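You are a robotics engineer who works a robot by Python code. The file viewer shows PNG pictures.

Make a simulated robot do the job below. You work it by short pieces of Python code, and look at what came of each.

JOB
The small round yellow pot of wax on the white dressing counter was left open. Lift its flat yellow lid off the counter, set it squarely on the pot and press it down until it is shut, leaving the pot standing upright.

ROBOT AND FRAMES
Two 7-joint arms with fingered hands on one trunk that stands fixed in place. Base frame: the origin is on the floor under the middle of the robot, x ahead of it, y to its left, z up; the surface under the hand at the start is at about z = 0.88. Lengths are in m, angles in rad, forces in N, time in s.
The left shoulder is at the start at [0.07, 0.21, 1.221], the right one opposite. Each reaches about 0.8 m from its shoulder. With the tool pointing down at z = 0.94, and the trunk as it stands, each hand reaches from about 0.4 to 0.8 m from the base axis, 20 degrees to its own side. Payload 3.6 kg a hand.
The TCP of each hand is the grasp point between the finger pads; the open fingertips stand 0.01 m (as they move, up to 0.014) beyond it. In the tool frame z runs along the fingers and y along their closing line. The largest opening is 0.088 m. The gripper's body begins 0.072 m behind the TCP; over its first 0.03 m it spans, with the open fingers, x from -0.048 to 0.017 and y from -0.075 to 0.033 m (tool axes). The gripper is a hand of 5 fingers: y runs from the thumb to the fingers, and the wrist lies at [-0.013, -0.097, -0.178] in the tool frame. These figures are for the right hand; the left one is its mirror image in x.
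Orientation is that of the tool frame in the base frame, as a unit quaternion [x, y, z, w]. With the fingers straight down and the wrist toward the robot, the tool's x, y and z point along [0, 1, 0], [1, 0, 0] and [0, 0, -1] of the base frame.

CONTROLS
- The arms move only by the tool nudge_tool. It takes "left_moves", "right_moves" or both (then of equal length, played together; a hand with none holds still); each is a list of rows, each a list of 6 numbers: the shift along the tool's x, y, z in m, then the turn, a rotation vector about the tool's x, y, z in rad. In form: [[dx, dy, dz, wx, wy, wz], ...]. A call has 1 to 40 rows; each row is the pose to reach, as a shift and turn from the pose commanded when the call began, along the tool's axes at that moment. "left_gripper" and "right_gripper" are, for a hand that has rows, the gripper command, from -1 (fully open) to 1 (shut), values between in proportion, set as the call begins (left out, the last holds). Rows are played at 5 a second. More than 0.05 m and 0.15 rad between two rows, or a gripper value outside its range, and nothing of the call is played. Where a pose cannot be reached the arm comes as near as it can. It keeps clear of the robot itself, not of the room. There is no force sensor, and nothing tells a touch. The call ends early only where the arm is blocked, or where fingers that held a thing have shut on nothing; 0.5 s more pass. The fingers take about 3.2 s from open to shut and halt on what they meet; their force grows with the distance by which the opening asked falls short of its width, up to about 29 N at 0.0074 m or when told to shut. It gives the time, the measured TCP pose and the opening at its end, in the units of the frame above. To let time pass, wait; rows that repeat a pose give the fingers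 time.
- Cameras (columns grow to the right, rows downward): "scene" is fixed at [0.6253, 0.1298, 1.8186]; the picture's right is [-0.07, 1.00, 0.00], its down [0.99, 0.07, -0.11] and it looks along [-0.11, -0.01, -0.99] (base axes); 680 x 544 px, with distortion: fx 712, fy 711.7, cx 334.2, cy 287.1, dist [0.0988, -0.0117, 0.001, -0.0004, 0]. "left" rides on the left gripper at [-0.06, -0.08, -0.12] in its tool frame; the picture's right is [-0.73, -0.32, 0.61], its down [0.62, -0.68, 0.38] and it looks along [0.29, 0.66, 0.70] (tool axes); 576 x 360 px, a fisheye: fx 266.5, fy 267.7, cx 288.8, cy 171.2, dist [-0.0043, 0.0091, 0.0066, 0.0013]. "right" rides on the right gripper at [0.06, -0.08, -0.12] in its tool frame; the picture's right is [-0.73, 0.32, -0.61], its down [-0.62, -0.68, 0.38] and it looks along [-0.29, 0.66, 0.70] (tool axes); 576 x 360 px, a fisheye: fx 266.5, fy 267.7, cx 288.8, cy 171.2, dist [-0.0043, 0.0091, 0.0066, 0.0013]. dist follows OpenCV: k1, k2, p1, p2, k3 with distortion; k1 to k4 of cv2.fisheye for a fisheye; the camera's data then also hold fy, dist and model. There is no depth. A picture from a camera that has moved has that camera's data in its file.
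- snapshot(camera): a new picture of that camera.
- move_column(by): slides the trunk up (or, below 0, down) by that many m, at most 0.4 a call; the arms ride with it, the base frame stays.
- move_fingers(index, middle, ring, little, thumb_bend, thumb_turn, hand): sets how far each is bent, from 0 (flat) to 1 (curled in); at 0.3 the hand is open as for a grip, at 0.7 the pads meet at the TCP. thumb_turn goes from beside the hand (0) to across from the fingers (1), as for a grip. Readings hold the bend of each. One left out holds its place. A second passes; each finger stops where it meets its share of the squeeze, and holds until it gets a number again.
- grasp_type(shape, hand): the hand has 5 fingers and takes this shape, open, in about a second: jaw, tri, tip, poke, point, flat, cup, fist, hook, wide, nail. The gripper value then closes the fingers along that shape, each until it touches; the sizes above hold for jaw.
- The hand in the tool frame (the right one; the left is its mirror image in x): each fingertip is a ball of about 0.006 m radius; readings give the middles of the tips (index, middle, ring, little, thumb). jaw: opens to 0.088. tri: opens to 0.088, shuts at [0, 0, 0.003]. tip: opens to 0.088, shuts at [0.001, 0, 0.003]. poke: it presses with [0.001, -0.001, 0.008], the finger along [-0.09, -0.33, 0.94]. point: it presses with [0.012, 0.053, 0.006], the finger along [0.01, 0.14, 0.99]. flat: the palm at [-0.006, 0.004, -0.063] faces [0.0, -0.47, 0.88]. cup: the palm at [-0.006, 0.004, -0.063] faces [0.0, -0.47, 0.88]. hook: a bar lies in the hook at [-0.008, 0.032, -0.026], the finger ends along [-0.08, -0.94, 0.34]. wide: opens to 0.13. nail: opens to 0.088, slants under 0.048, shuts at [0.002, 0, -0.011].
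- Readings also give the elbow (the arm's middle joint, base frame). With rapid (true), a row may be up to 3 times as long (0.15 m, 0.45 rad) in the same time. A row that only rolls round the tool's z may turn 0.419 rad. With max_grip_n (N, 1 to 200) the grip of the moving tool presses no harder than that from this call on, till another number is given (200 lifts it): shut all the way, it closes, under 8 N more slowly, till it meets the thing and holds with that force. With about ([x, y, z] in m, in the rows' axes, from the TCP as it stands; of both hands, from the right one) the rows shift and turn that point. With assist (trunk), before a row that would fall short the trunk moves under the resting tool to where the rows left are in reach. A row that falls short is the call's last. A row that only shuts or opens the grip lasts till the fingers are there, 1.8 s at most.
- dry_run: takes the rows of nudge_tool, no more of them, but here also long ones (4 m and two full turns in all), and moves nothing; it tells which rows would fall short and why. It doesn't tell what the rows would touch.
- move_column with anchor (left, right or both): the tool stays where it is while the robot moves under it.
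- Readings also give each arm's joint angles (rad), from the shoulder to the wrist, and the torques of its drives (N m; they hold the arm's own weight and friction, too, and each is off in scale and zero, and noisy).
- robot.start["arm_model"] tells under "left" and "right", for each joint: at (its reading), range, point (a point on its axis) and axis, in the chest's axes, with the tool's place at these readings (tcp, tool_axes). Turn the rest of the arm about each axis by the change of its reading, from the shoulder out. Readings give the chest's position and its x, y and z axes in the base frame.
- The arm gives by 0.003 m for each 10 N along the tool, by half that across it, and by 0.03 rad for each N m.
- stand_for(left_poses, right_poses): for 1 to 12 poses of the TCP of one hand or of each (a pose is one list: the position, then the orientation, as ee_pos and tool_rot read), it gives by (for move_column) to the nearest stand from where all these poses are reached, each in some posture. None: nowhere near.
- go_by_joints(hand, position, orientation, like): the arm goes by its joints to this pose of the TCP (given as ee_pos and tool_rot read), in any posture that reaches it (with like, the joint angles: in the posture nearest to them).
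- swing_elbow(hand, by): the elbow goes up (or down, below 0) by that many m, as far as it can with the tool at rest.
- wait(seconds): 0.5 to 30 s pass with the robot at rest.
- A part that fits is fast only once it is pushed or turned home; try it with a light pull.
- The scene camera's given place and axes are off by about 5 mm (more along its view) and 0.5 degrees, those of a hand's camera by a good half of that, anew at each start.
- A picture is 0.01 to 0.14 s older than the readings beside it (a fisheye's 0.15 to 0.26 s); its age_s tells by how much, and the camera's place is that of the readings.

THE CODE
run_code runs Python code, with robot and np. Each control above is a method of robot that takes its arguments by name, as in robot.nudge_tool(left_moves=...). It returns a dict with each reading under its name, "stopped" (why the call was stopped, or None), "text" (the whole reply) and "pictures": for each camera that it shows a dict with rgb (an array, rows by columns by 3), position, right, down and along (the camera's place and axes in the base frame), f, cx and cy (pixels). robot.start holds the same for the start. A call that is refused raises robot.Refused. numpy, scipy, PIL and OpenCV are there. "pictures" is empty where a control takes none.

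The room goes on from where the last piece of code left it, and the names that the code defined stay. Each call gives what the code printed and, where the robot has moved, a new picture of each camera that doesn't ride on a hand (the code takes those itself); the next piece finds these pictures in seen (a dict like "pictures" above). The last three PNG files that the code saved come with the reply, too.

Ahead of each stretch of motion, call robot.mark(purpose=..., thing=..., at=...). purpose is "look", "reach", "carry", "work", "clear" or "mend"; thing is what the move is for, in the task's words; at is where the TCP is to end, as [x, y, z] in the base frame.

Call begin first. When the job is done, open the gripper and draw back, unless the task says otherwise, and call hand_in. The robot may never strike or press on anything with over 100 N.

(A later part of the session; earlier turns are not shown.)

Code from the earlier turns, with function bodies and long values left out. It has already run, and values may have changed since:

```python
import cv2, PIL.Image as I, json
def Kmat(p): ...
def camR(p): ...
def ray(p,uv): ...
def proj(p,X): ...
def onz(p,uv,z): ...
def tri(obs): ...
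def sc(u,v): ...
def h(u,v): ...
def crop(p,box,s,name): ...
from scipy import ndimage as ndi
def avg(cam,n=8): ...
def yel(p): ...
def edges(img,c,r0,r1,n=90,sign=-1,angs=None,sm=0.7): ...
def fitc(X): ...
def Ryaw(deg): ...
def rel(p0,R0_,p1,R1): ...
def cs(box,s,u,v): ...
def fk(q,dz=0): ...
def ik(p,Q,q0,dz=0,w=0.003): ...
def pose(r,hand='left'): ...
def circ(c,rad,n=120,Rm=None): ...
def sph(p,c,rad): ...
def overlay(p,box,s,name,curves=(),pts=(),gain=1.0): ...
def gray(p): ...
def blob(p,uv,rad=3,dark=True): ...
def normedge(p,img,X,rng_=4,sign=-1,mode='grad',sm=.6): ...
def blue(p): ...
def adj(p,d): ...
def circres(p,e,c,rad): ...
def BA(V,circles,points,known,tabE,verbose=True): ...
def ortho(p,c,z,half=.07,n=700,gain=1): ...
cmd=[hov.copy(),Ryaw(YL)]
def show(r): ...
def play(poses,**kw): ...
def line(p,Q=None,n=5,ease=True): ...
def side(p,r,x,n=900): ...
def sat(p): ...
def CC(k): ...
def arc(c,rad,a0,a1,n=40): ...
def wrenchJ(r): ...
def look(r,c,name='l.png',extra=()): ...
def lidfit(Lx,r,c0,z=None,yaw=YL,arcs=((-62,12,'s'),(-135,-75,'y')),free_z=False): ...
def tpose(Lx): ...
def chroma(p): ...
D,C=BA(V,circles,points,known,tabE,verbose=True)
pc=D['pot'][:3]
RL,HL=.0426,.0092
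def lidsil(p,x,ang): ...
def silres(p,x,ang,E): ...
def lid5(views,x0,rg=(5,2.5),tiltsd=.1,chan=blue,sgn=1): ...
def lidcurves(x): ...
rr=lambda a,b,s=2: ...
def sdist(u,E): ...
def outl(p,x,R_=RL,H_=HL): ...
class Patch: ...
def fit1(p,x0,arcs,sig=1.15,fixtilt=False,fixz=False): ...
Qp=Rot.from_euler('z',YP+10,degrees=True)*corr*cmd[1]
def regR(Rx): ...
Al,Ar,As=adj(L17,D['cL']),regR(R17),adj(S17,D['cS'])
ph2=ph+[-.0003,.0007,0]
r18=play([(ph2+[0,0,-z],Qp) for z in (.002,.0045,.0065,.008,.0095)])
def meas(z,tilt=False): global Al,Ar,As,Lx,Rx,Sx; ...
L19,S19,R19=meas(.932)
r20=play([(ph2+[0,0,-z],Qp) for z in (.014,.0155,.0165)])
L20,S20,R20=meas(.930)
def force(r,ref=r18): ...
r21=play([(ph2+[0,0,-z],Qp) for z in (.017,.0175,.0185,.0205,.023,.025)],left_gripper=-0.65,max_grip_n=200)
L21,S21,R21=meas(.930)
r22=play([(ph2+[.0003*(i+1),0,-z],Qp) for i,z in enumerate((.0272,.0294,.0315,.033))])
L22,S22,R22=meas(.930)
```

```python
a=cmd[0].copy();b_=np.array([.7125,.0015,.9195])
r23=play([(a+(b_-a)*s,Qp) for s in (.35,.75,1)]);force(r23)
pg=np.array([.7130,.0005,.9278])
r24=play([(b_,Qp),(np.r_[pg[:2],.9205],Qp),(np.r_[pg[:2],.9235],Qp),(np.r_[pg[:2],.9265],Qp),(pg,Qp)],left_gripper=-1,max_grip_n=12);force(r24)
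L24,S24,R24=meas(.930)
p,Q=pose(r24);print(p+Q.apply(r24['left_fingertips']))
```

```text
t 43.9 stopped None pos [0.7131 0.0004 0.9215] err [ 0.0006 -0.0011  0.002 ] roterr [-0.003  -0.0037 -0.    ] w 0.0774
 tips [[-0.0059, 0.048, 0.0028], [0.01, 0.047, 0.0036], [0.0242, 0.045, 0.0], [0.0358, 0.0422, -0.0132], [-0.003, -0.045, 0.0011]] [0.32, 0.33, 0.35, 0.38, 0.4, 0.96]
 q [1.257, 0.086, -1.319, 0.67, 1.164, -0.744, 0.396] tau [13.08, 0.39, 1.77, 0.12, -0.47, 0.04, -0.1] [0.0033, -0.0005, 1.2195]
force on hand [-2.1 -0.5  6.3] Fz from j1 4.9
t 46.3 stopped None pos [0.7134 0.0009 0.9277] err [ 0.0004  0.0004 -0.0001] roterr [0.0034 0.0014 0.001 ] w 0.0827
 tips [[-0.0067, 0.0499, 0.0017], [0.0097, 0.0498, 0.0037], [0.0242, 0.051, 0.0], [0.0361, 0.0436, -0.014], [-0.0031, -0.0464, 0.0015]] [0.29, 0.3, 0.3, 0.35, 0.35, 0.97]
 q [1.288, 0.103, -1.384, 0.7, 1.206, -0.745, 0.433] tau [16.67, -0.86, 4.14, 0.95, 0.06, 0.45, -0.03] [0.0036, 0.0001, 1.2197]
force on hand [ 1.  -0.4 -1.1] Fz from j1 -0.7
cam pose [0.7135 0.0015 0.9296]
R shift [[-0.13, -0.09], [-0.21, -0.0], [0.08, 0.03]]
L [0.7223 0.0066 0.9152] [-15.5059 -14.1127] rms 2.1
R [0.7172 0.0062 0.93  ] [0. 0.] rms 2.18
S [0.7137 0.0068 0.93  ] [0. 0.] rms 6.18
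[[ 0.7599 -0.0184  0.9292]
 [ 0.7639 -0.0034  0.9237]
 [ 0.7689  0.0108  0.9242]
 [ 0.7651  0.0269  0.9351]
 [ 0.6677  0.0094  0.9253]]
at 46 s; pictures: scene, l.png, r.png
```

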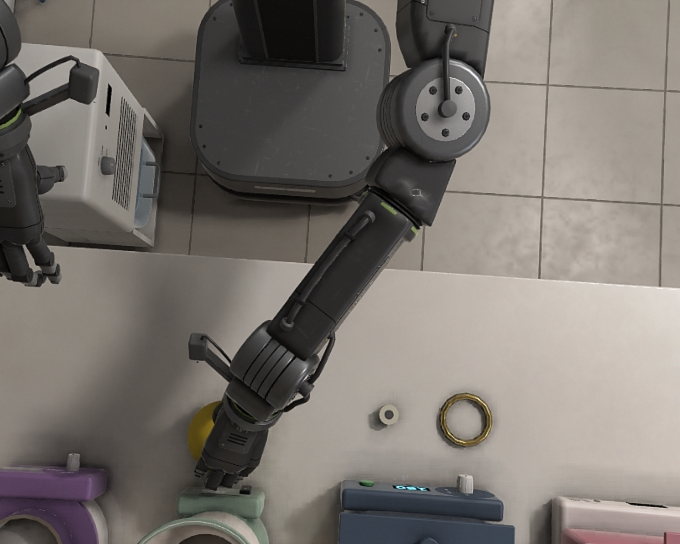

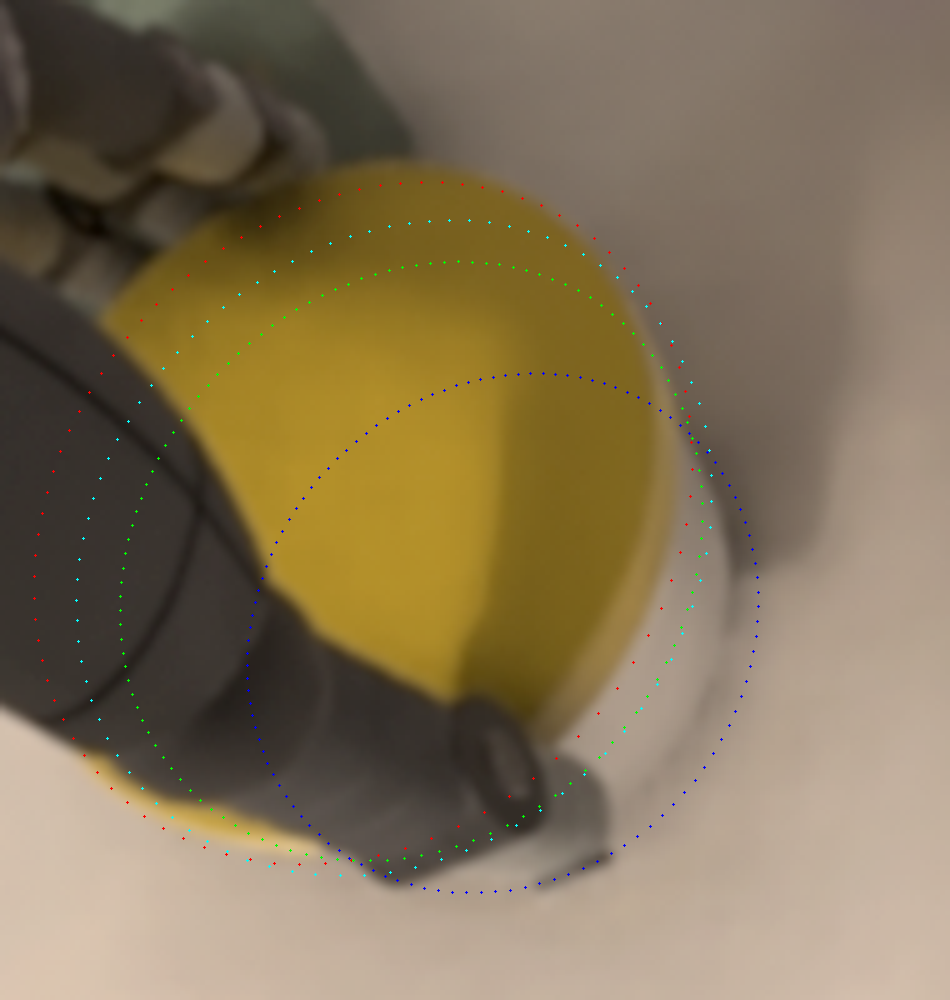

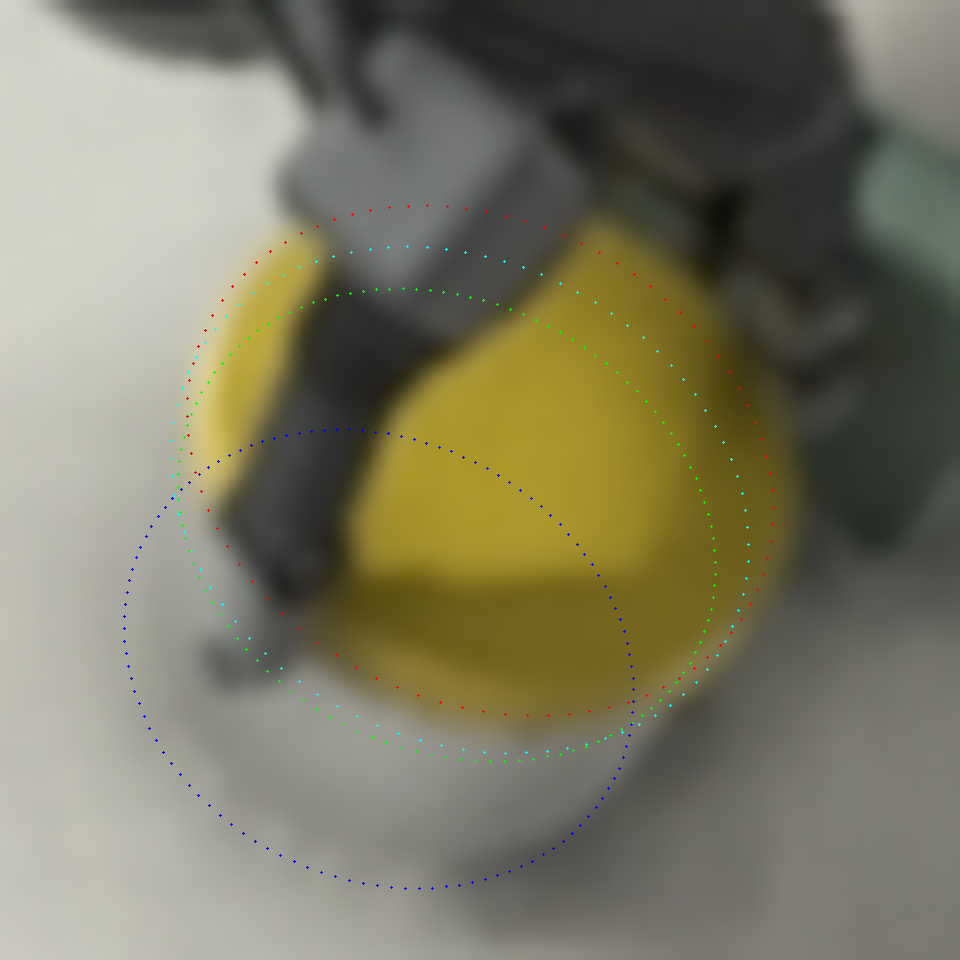

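```python
pc0=pc.copy()
E=normedge(As,chroma(S24),arc([.717,.0065,.93],RL,-165,-45),4,-1)[0];print(fitc(onz(As,E,.9303)))
pc=np.array([.7172,.0065,.9274])
L24,S24,R24=meas(.9303)
tp=p+Q.apply(r24['left_fingertips']);v=(tp-pc)[:,:2];print(np.hypot(*v.T)-RL,np.degrees(np.arctan2(v[:,1],v[:,0])))
```

```text
(array([0.7176, 0.007 , 0.0425]), np.float64(8.89759451065124e-05))
cam pose [0.7135 0.0015 0.9296]
R shift [[-0.13, -0.09], [-0.2, -0.0], [0.08, 0.03]]
L [0.7187 0.0073 0.9278] [-2.7628 -1.8099] rms 1.54
R [0.717  0.0063 0.9303] [0. 0.] rms 2.22
S [0.7175 0.0068 0.9303] [0. 0.] rms 1.58
[0.0068 0.0052 0.0092 0.0094 0.007 ] [-30.2597 -11.904    4.7769  23.1198 176.6506]
at 46 s; pictures: l.png, r.png
```

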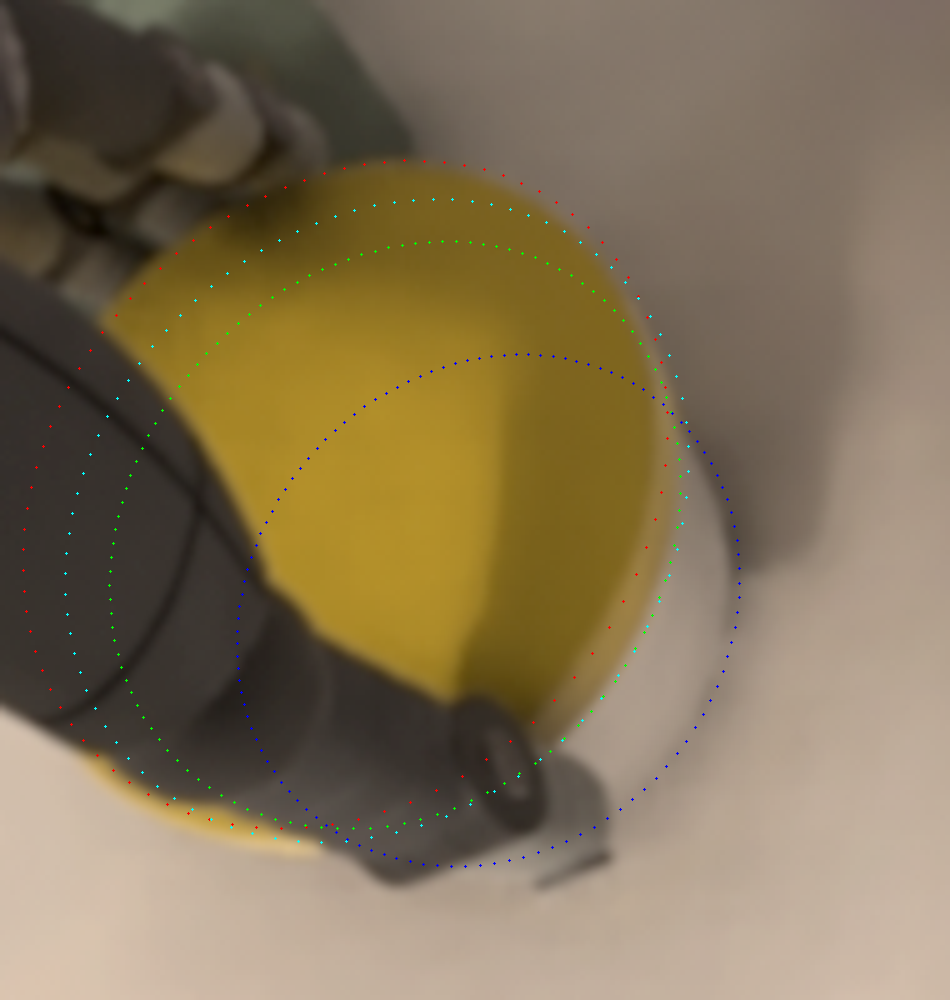

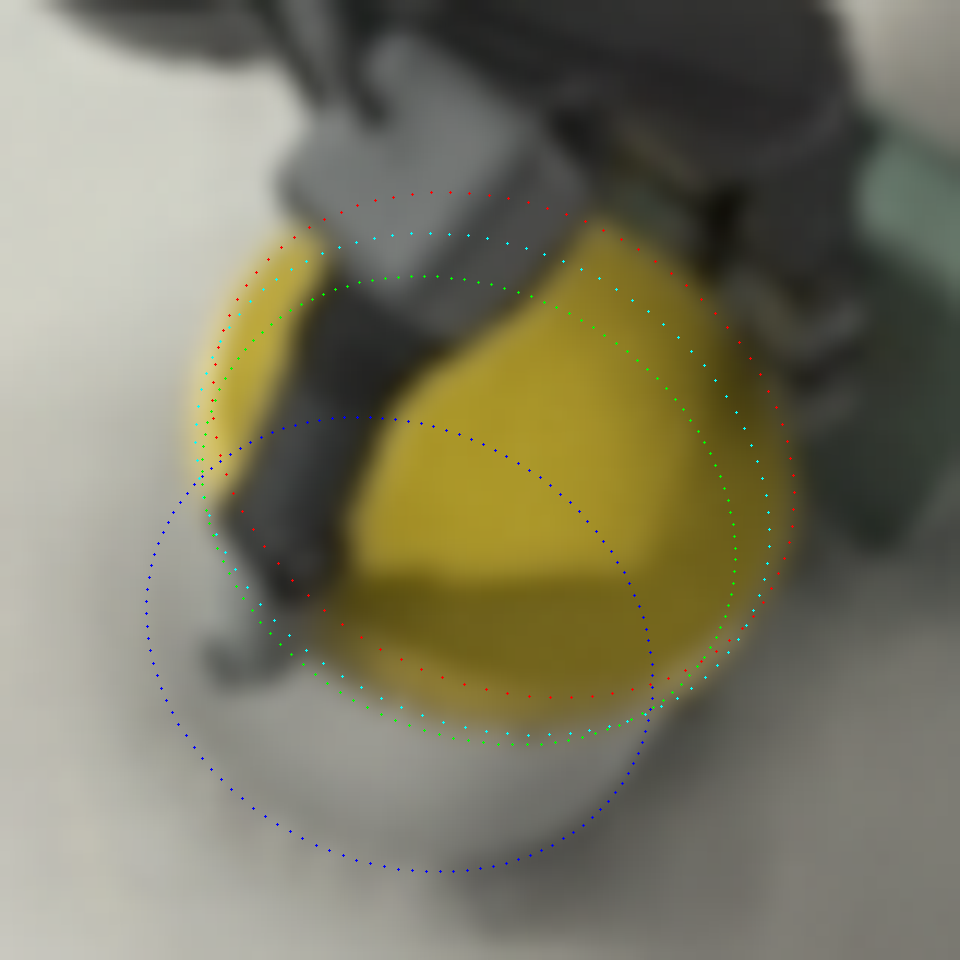

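```python
robot.mark(purpose='work',thing='flat yellow lid on the pot of wax',at=(pg+[0,0,.008]).tolist())
r25=robot.move_fingers(middle=.335,ring=.36,thumb_bend=.39,hand='left');show(r25)
L25=avg('left');R25=avg('right');S25=avg('scene')
r26=play([(pg+[0,0,z],Qp) for z in (.0015,.0035,.006,.008)]);force(r26)
L26,S26,R26=meas(.937)
im=I.new('RGB',(1600,1680))
for i,(p,q) in enumerate(((L25,R25),(L26,R26))):
    im.paste(crop(p,(220,120,420,340),4,None),(800*i,0));im.paste(crop(q,(140,65,220,145),10,None),(800*i,880))
im.save('a.png')
```

```text
t 47.5 stopped None pos [0.7125 0.0005 0.929 ] err [-0.0005  0.      0.0012] roterr [0.0022 0.0029 0.0008] w 0.0821
 tips [[-0.0067, 0.0499, 0.0017], [0.0094, 0.0484, 0.003], [0.0223, 0.0455, -0.0001], [0.0368, 0.0445, -0.014], [-0.0013, -0.0465, 0.0023]] [0.29, 0.32, 0.35, 0.34, 0.32, 0.97]
 q [1.29, 0.101, -1.382, 0.698, 1.208, -0.747, 0.433] tau [15.33, -0.85, 3.04, 0.55, -0.04, -0.01, -0.15] [0.0035, -0.0002, 1.2197]
t 48.7 stopped None pos [ 0.7136 -0.0001  0.9342] err [ 0.0006 -0.0006 -0.0016] roterr [0.0022 0.0029 0.0008] w 0.0824
 tips [[-0.0067, 0.0499, 0.0017], [0.0089, 0.0463, 0.0039], [0.0235, 0.0437, -0.0002], [0.0362, 0.0448, -0.0148], [-0.0013, -0.0474, 0.002]] [0.29, 0.33, 0.36, 0.34, 0.32, 0.97]
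 q [1.297, 0.11, -1.381, 0.721, 1.199, -0.759, 0.447] tau [18.2, -0.37, 4.32, 1.33, 0.04, 0.62, -0.04] [0.0038, 0.0001, 1.2196]
force on hand [ 1.4 -1.1 -3.5] Fz from j1 -3.1
cam pose [ 0.7129 -0.0002  0.9353]
R shift [[0.01, -0.1], [-0.06, -0.1], [0.08, 0.02]]
L [0.7142 0.0077 0.9386] [-8.171  -0.4675] rms 2.5
R [0.7109 0.0053 0.937 ] [0. 0.] rms 1.6
S [0.7143 0.0077 0.937 ] [0. 0.] rms 1.54
at 49 s; pictures: scene, l.png, r.png, a.png
```

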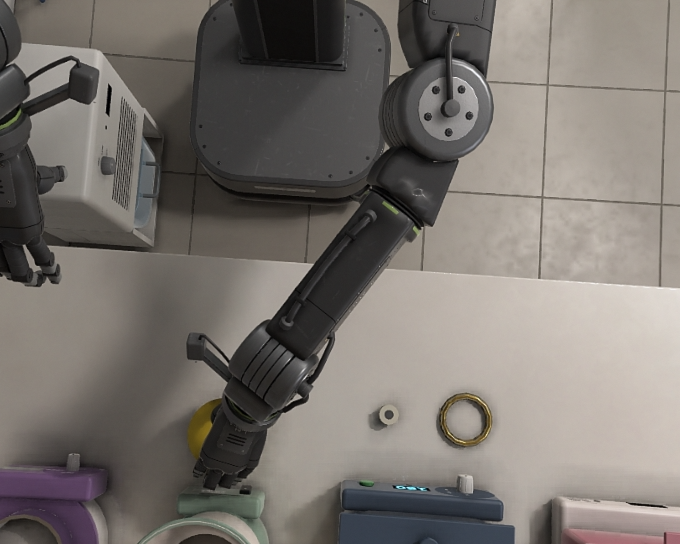

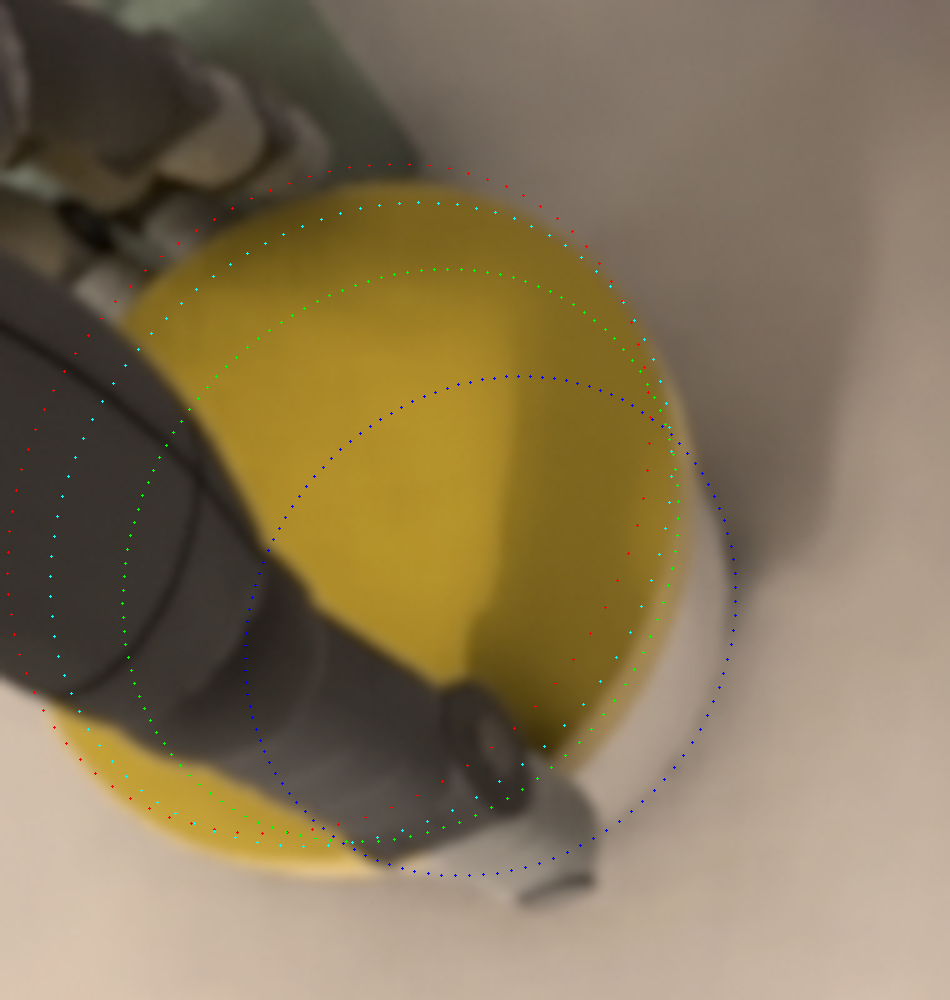

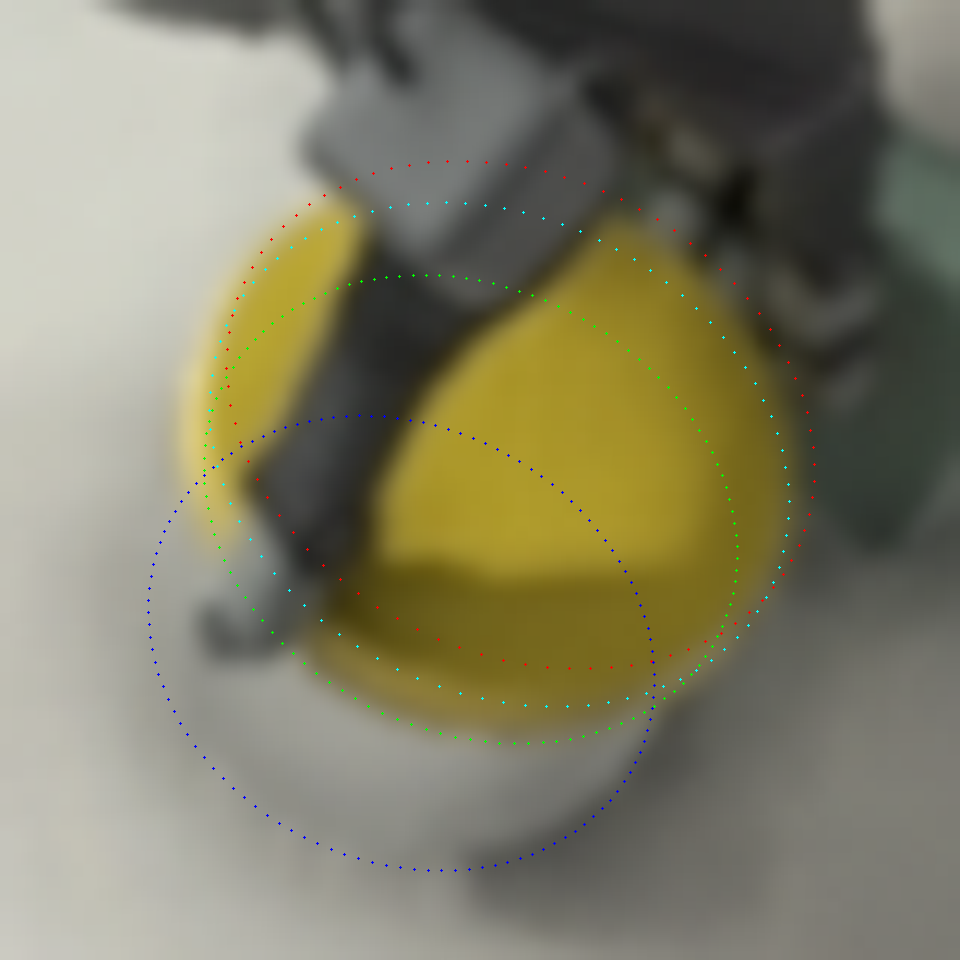

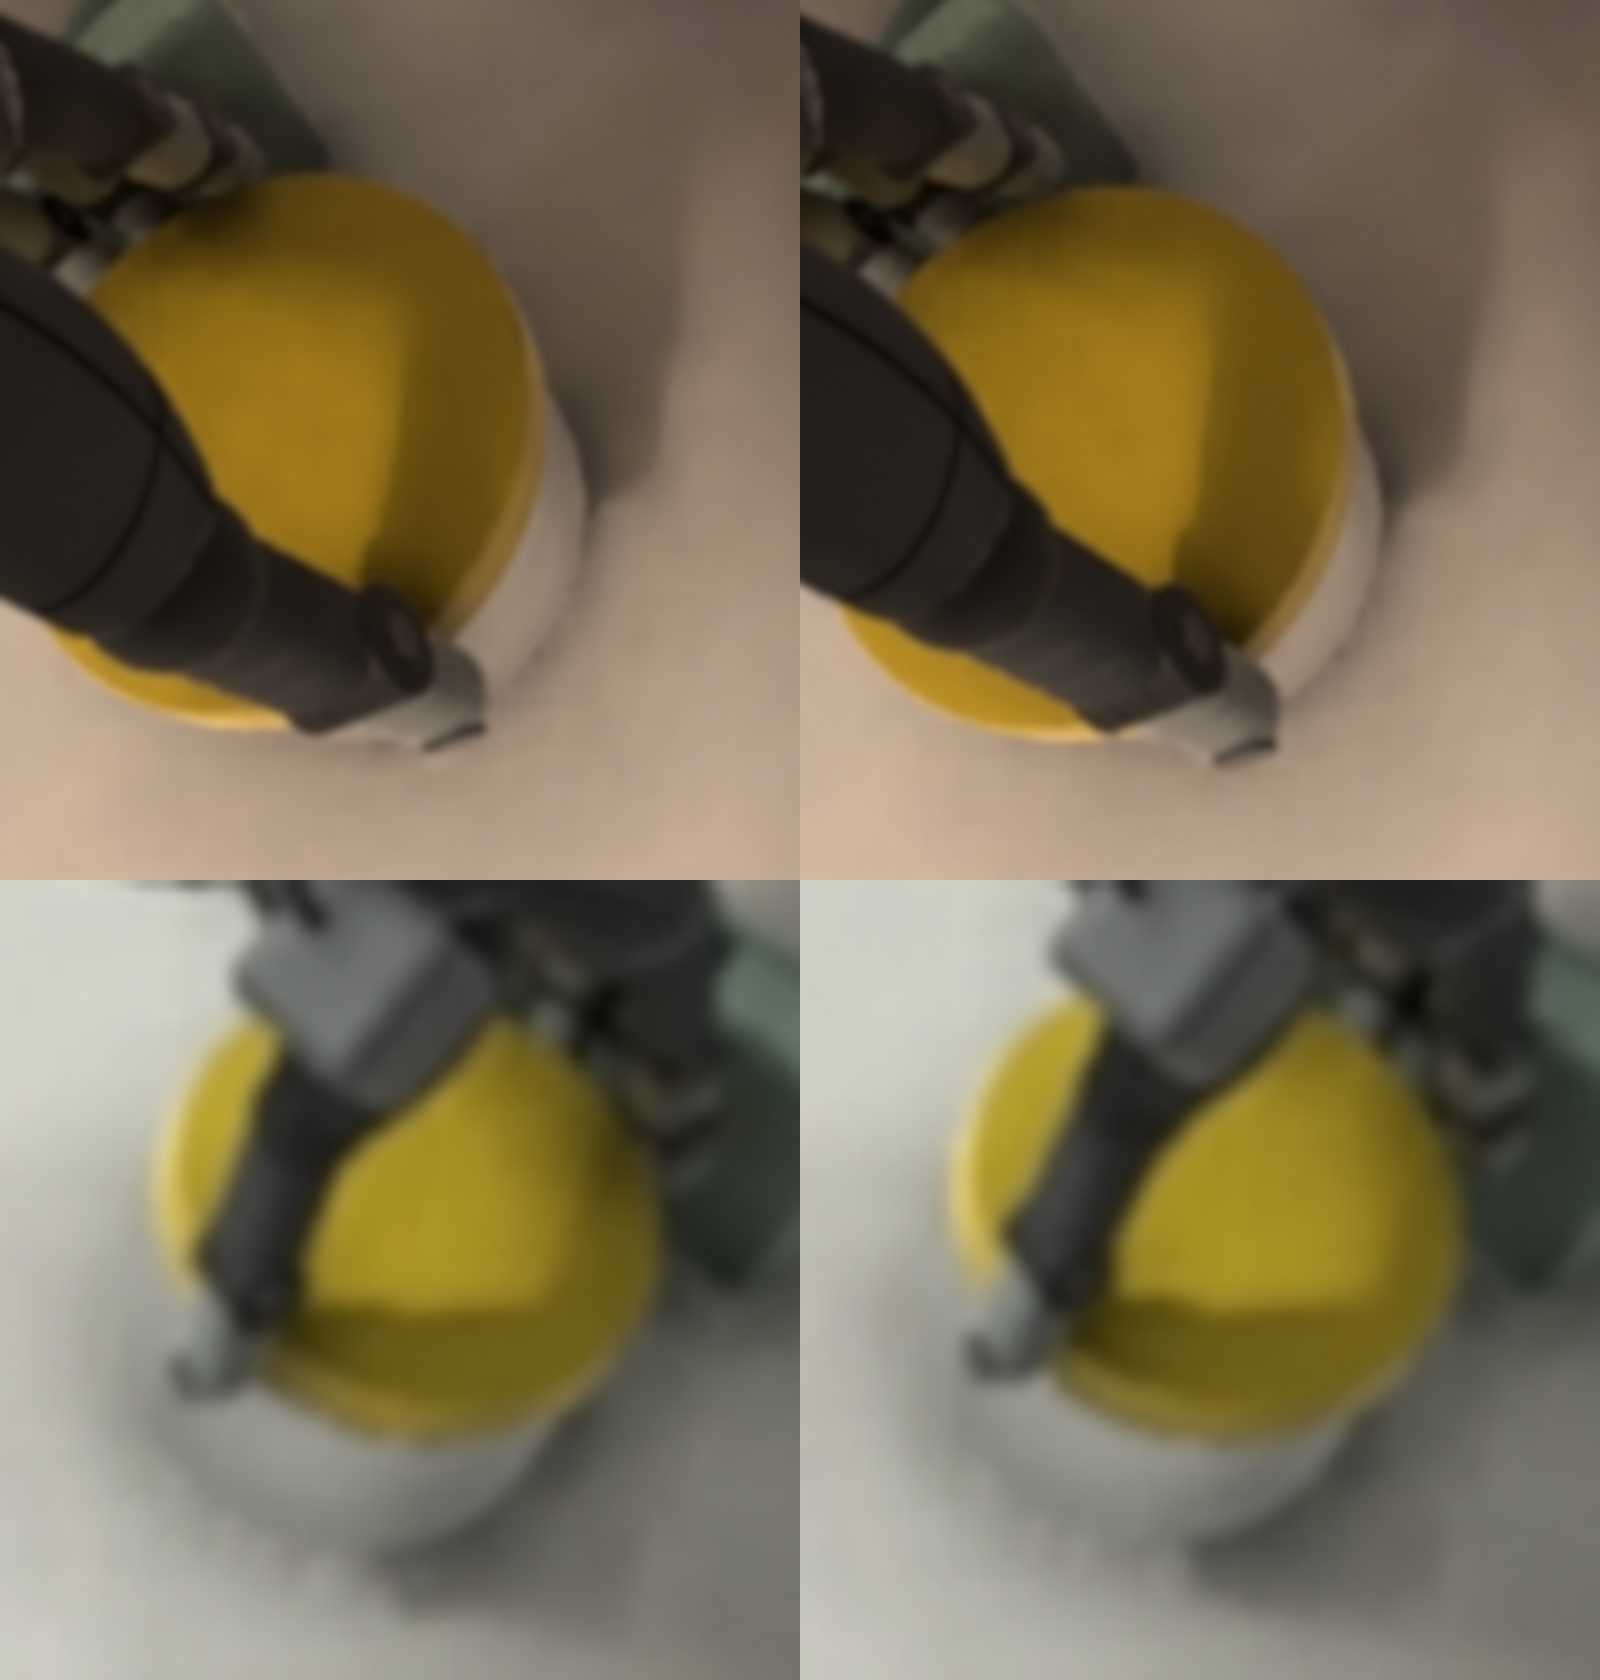

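```python
im=I.new('RGB',(1800,1400))
for i,(Lq,Rq,Sq) in enumerate(((L24,R24,S24),(L25,R25,S25),(L26,R26,S26))):
    A_=regR(Rq);B_=adj(Lq,D['cL']);S_=adj(Sq,D['cS'])
    E=normedge(S_,chroma(Sq),arc([.716,.007,.93],RL,-165,-45),4,-1)[0];print('S lid',fitc(onz(S_,E,.9303))[0])
    f0=np.array([.7175,.0068,.880])
    E=normedge(A_,gray(A_),arc(f0,.040,-150,-85),4,-1,sm=1)[0];print('R foot',np.round(circres(A_,E,f0,.040)[::4],1))
    E=normedge(B_,gray(B_),arc(f0,.040,-170,-105),4,-1,sm=.8)[0];print('L foot',np.round(circres(B_,E,f0,.040)[::4],1))
    a=np.clip((Rq['f32'][70:155,140:215]-50)*1.9,0,255).astype(np.uint8);im.paste(I.fromarray(a).resize((600,680),I.BICUBIC),(600*i,0))
    a=np.clip((Sq['f32'][390:510,150:250]-40)*2.2,0,255).astype(np.uint8);im.paste(I.fromarray(a).resize((600,720),I.BICUBIC),(600*i,680))
im.save('a.png')
x0=np.array([.7145,.007,.933,.03,-.05])
fit1(adj(L26,D['cL']),x0,[(-170,-35),(100,150)]);fit1(regR(R26),x0,[(-170,-20),(90,155)])
```

```text
R shift [[-0.13, -0.09], [-0.2, -0.0], [0.08, 0.03]]
S lid [0.7175 0.007  0.0425]
R foot [4.  4.  4.  1.7 1.4 1.2 1.  0.9 0.8 0.8]
L foot [1.8 1.7 2.  1.9 2.5 2.3 1.8 2.  1.9 2. ]
R shift [[-0.16, -0.19], [-0.27, -0.17], [0.04, 0.01]]
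S lid [0.7163 0.0069 0.0426]
R foot [4.  4.  4.  1.1 1.  0.8 0.8 0.7 0.7 0.6]
L foot [-1.3 -1.1 -1.7 -1.1 -0.7 -0.6 -1.  -0.6 -0.6  0. ]
R shift [[0.01, -0.1], [-0.06, -0.1], [0.08, 0.02]]
S lid [0.7152 0.0074 0.0432]
R foot [4.  2.4 4.  2.7 1.8 1.6 1.5 1.4 1.4 1.3]
L foot [1.5 1.1 1.7 1.8 1.8 1.8 1.3 1.5 1.2 1.4]
[0.7137 0.0068 0.9348] [ 0.2176 -4.0251] rms 1.41
R shift [[0.01, -0.1], [-0.06, -0.1], [0.08, 0.02]]
[0.7141 0.0065 0.934 ] [ 0.4674 -1.8048] rms 1.84
at 49 s; pictures: a.png
```

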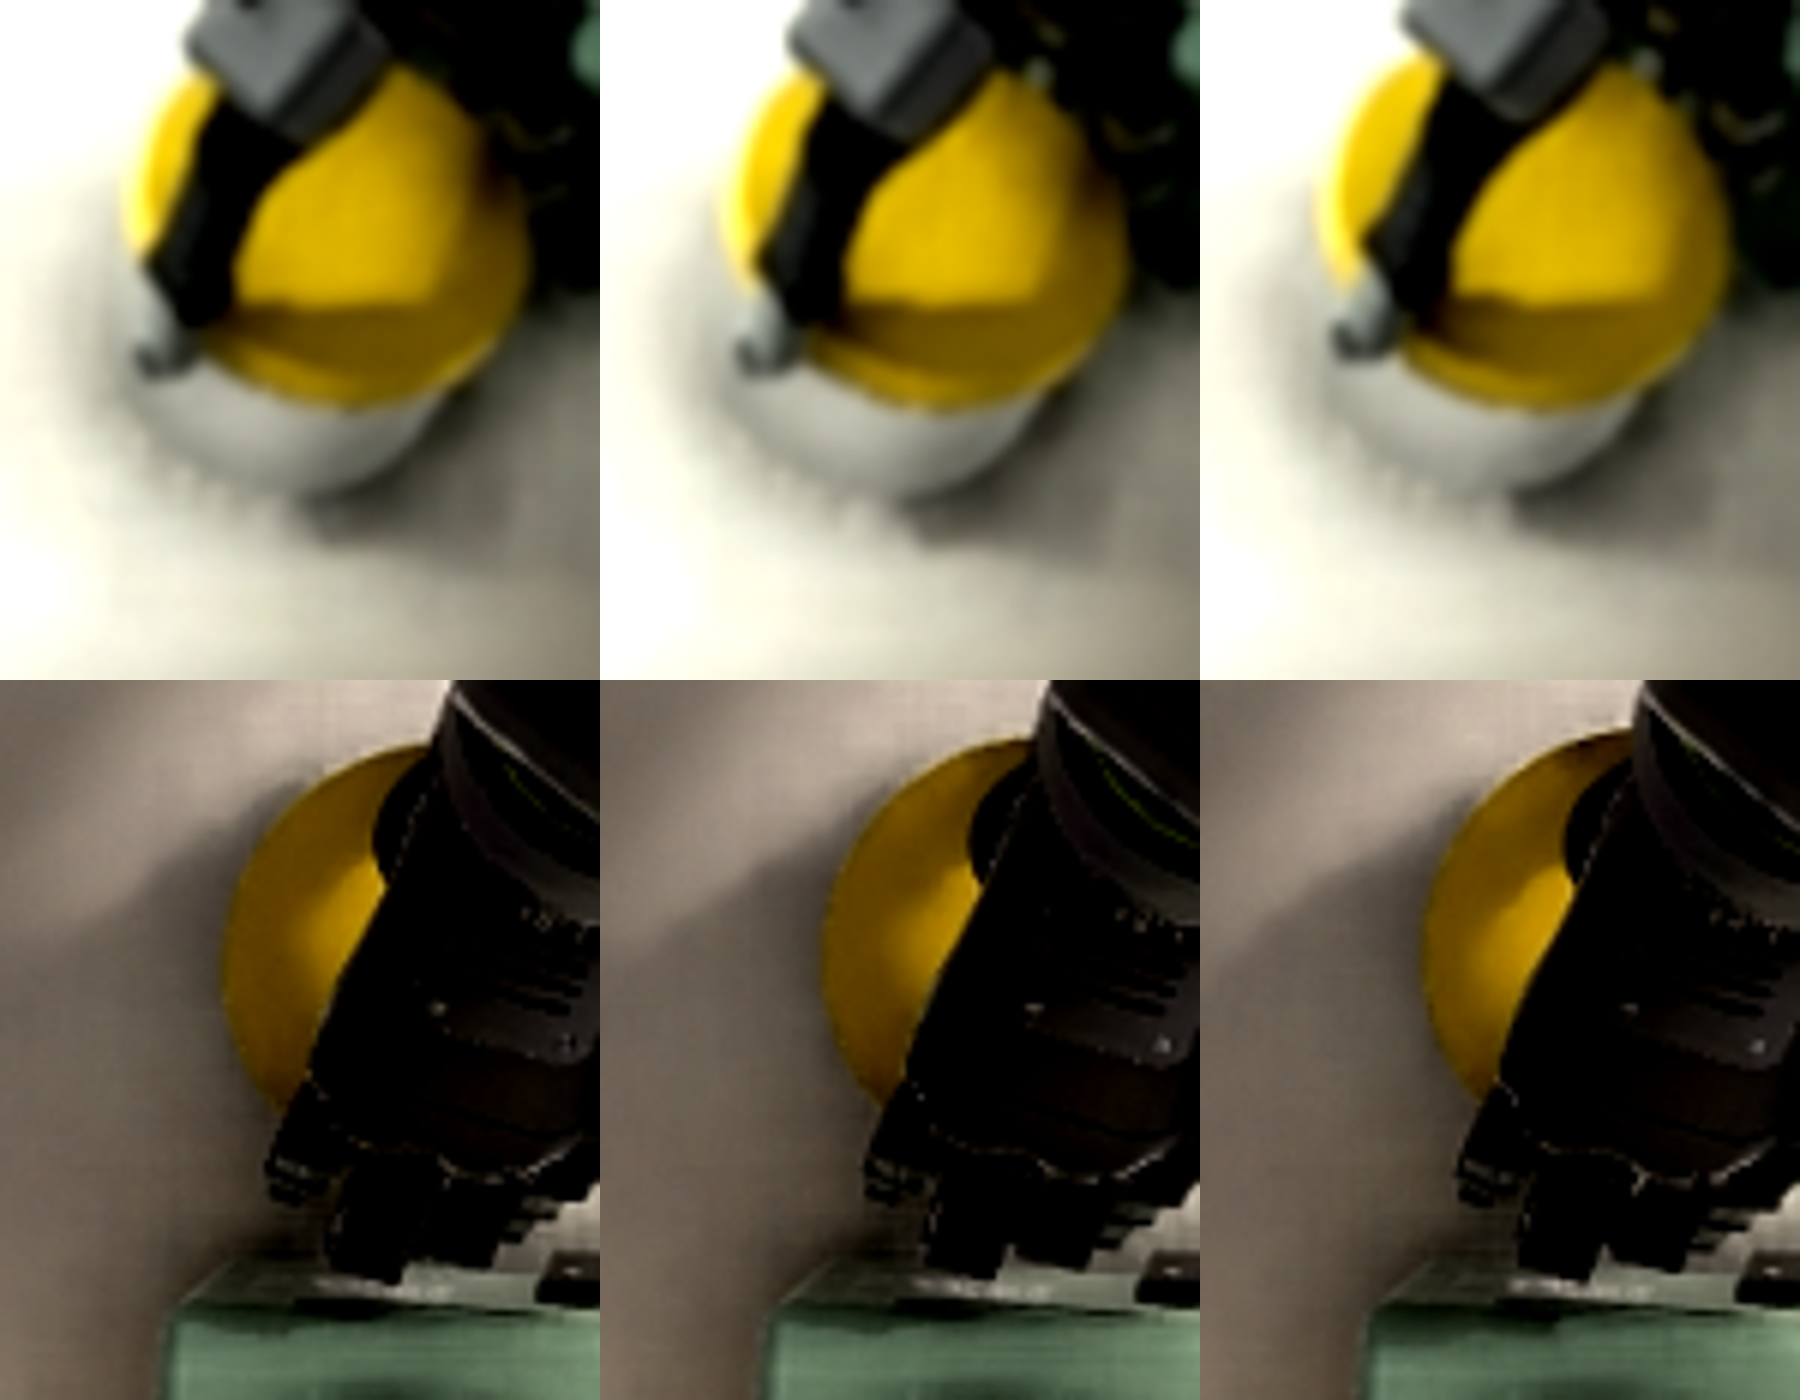

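```python
overlay(L26,(0,0,576,360),3,'l.png',gain=1.3)
def sh(p,d): return np.dstack([ndi.shift(p['f32'][...,k],(-d[1],-d[0]),order=3) for k in range(3)])
a25,a26=sh(R25,(-.2,-.18)),sh(R26,(-.02,-.1));a24=sh(R24,(-.16,-.05))
im=I.new('RGB',(1800,900))
for i,(a,b) in enumerate(((a24,a25),(a25,a26))):
    g=a[150:200,150:250].mean()/b[150:200,150:250].mean()
    im.paste(I.fromarray(np.clip(128+8*(b*g-a),0,255).astype(np.uint8)[65:155,135:225]).resize((900,900),I.BICUBIC),(900*i,0))
im.save('a.png')
```

```text
at 49 s; pictures: l.png, a.png
```

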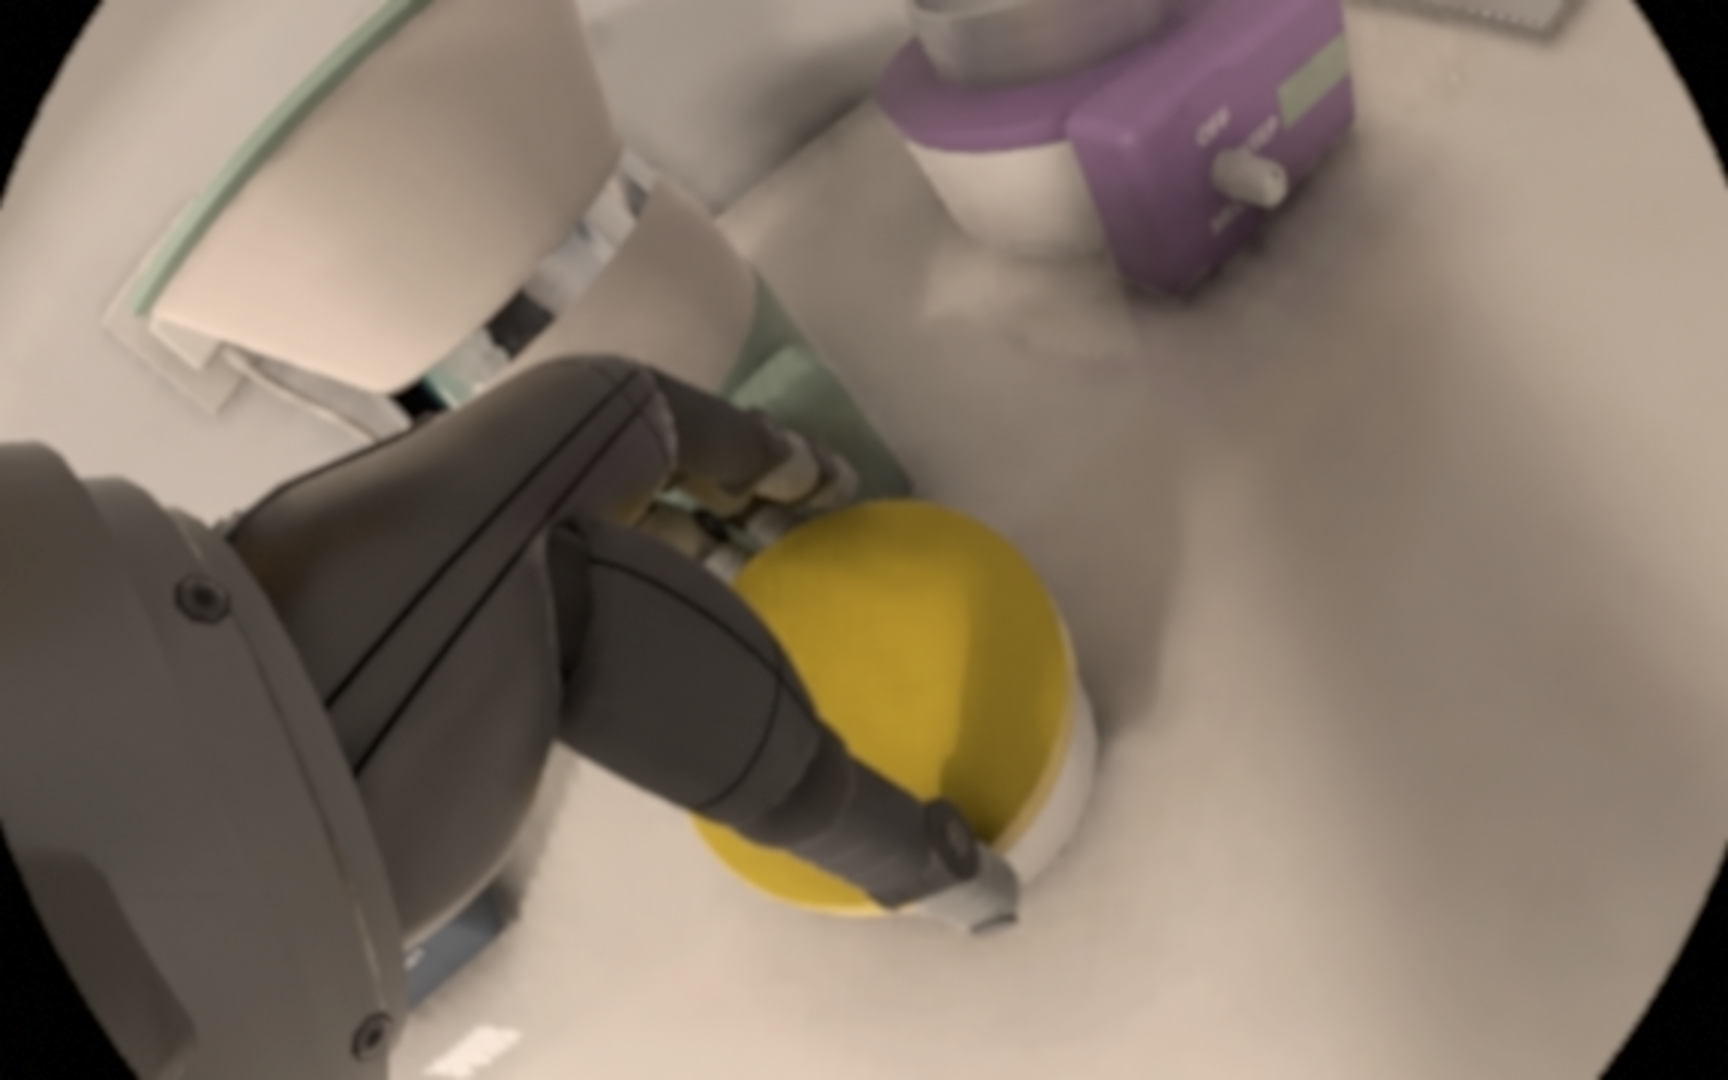

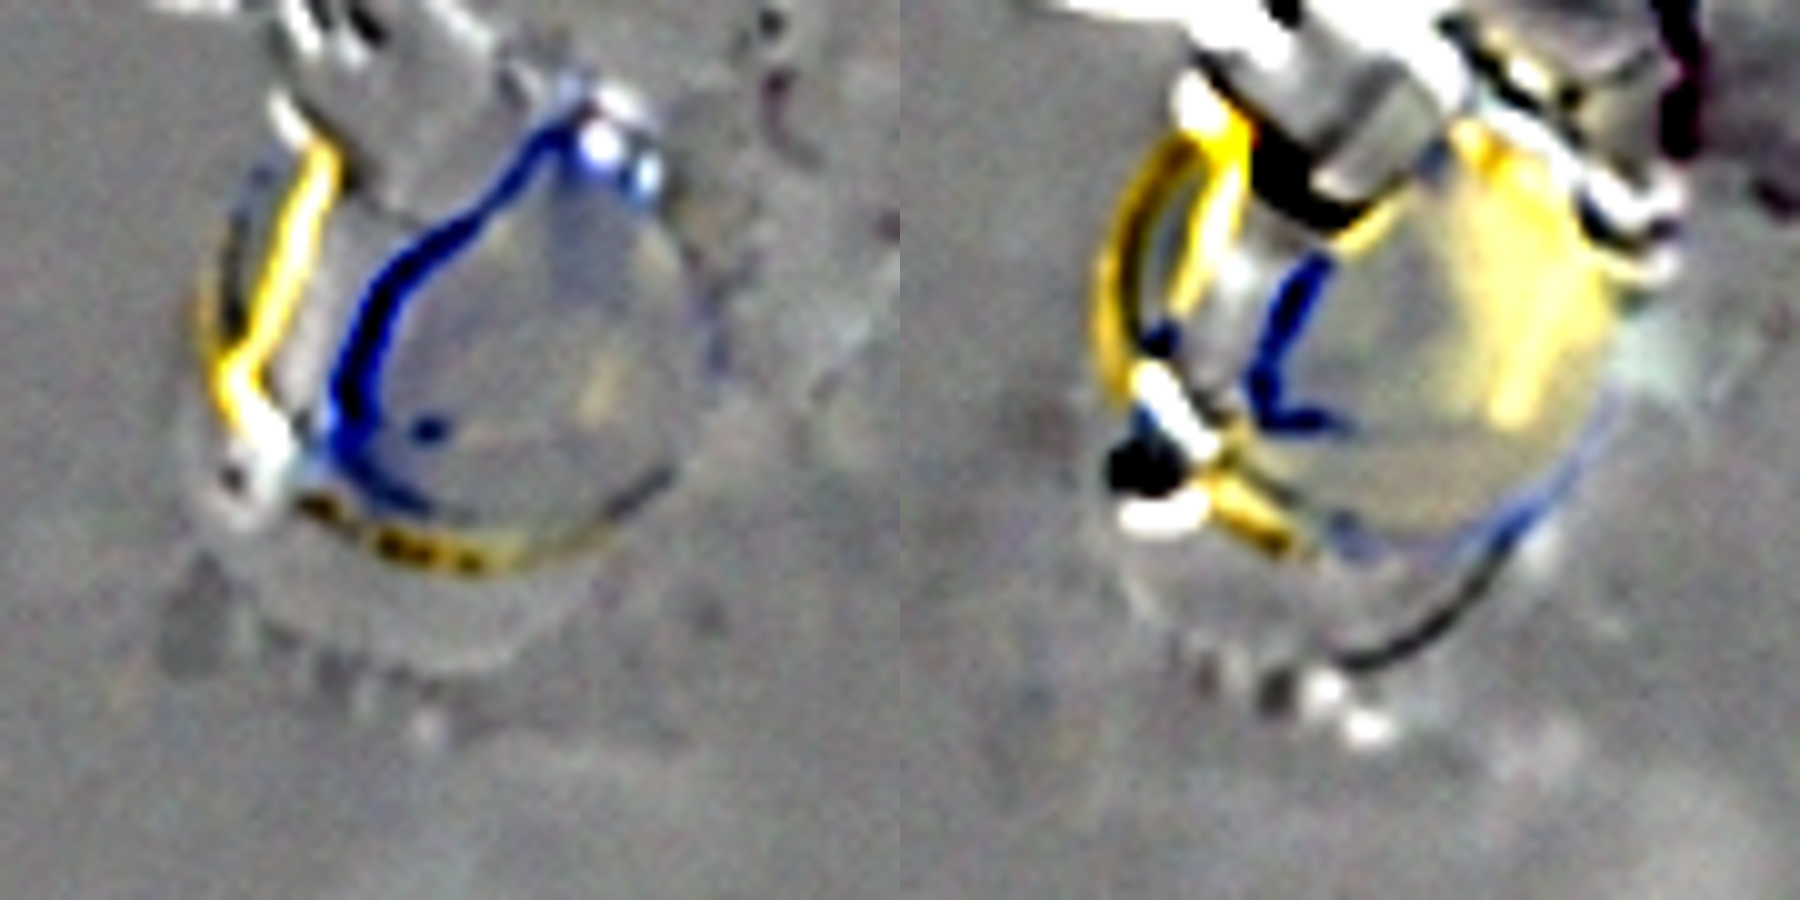

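```python
robot.mark(purpose='carry',thing='shut pot of wax',at=pg.tolist())
r27=play([(pg+[0,0,z],Qp) for z in (.0055,.003,.001,0)]);force(r27)
pend=np.array([.56,.16,1.06])
robot.mark(purpose='clear',thing='shut pot of wax',at=pend.tolist())
r28=robot.move_fingers(index=.24,middle=.255,ring=.285,little=.3,thumb_bend=.15,hand='left');show(r28);force(r28)
pc=np.array([.716,.007,.9274])
L28,S28,R28=meas(.9303)
p,Q=pose(r28);tp=p+Q.apply(r28['left_fingertips']);print(tp,np.hypot(*(tp-pc)[:,:2].T)-RL)
```

```text
t 49.9 stopped None pos [0.714 0.001 0.929] err [0.001  0.0005 0.0012] roterr [0.0022 0.0029 0.0008] w 0.0825
 tips [[-0.0067, 0.0499, 0.0017], [0.0094, 0.0471, 0.0033], [0.0233, 0.0454, 0.0], [0.0362, 0.0448, -0.0148], [-0.0013, -0.0474, 0.002]] [0.29, 0.32, 0.35, 0.34, 0.32, 0.97]
 q [1.288, 0.098, -1.375, 0.691, 1.206, -0.75, 0.424] tau [12.77, -0.76, 2.86, 1.47, 0.05, -0.13, -0.09] [0.0033, 0.0001, 1.2197]
force on hand [1.5 0.4 4.3] Fz from j1 5.4
t 51.3 stopped None pos [ 0.7131 -0.      0.927 ] err [ 0.0001 -0.0005 -0.0008] roterr [0.0034 0.0014 0.001 ] w 0.0948
 tips [[-0.006, 0.0512, 0.0016], [0.0088, 0.0564, 0.0026], [0.0234, 0.0527, -0.0004], [0.0356, 0.0459, -0.0143], [0.0032, -0.0585, -0.0024]] [0.28, 0.25, 0.28, 0.33, 0.1, 0.99]
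 q [1.285, 0.099, -1.377, 0.696, 1.201, -0.745, 0.431] tau [16.67, -0.83, 3.82, 1.04, 0.0, 0.5, -0.04] [0.0035, -0.0, 1.2196]
force on hand [ 0.5 -0.2 -0.7] Fz from j1 -0.7
cam pose [0.7118 0.0009 0.9263]
R shift [[-0.1, -0.16], [-0.16, -0.11], [0.07, 0.01]]
L [0.7131 0.0064 0.944 ] [ 6.3882 -7.8011] rms 3.2
R [0.7153 0.0065 0.9303] [0. 0.] rms 2.81
S [0.7161 0.0074 0.9303] [0. 0.] rms 1.67
[[ 0.761  -0.019   0.9284]
 [ 0.7698 -0.0065  0.9245]
 [ 0.77    0.0088  0.9242]
 [ 0.7669  0.025   0.9349]
 [ 0.6574  0.0183  0.9267]] [0.0094 0.0129 0.0114 0.0114 0.0171]
at 51 s; pictures: scene, l.png, r.png
```

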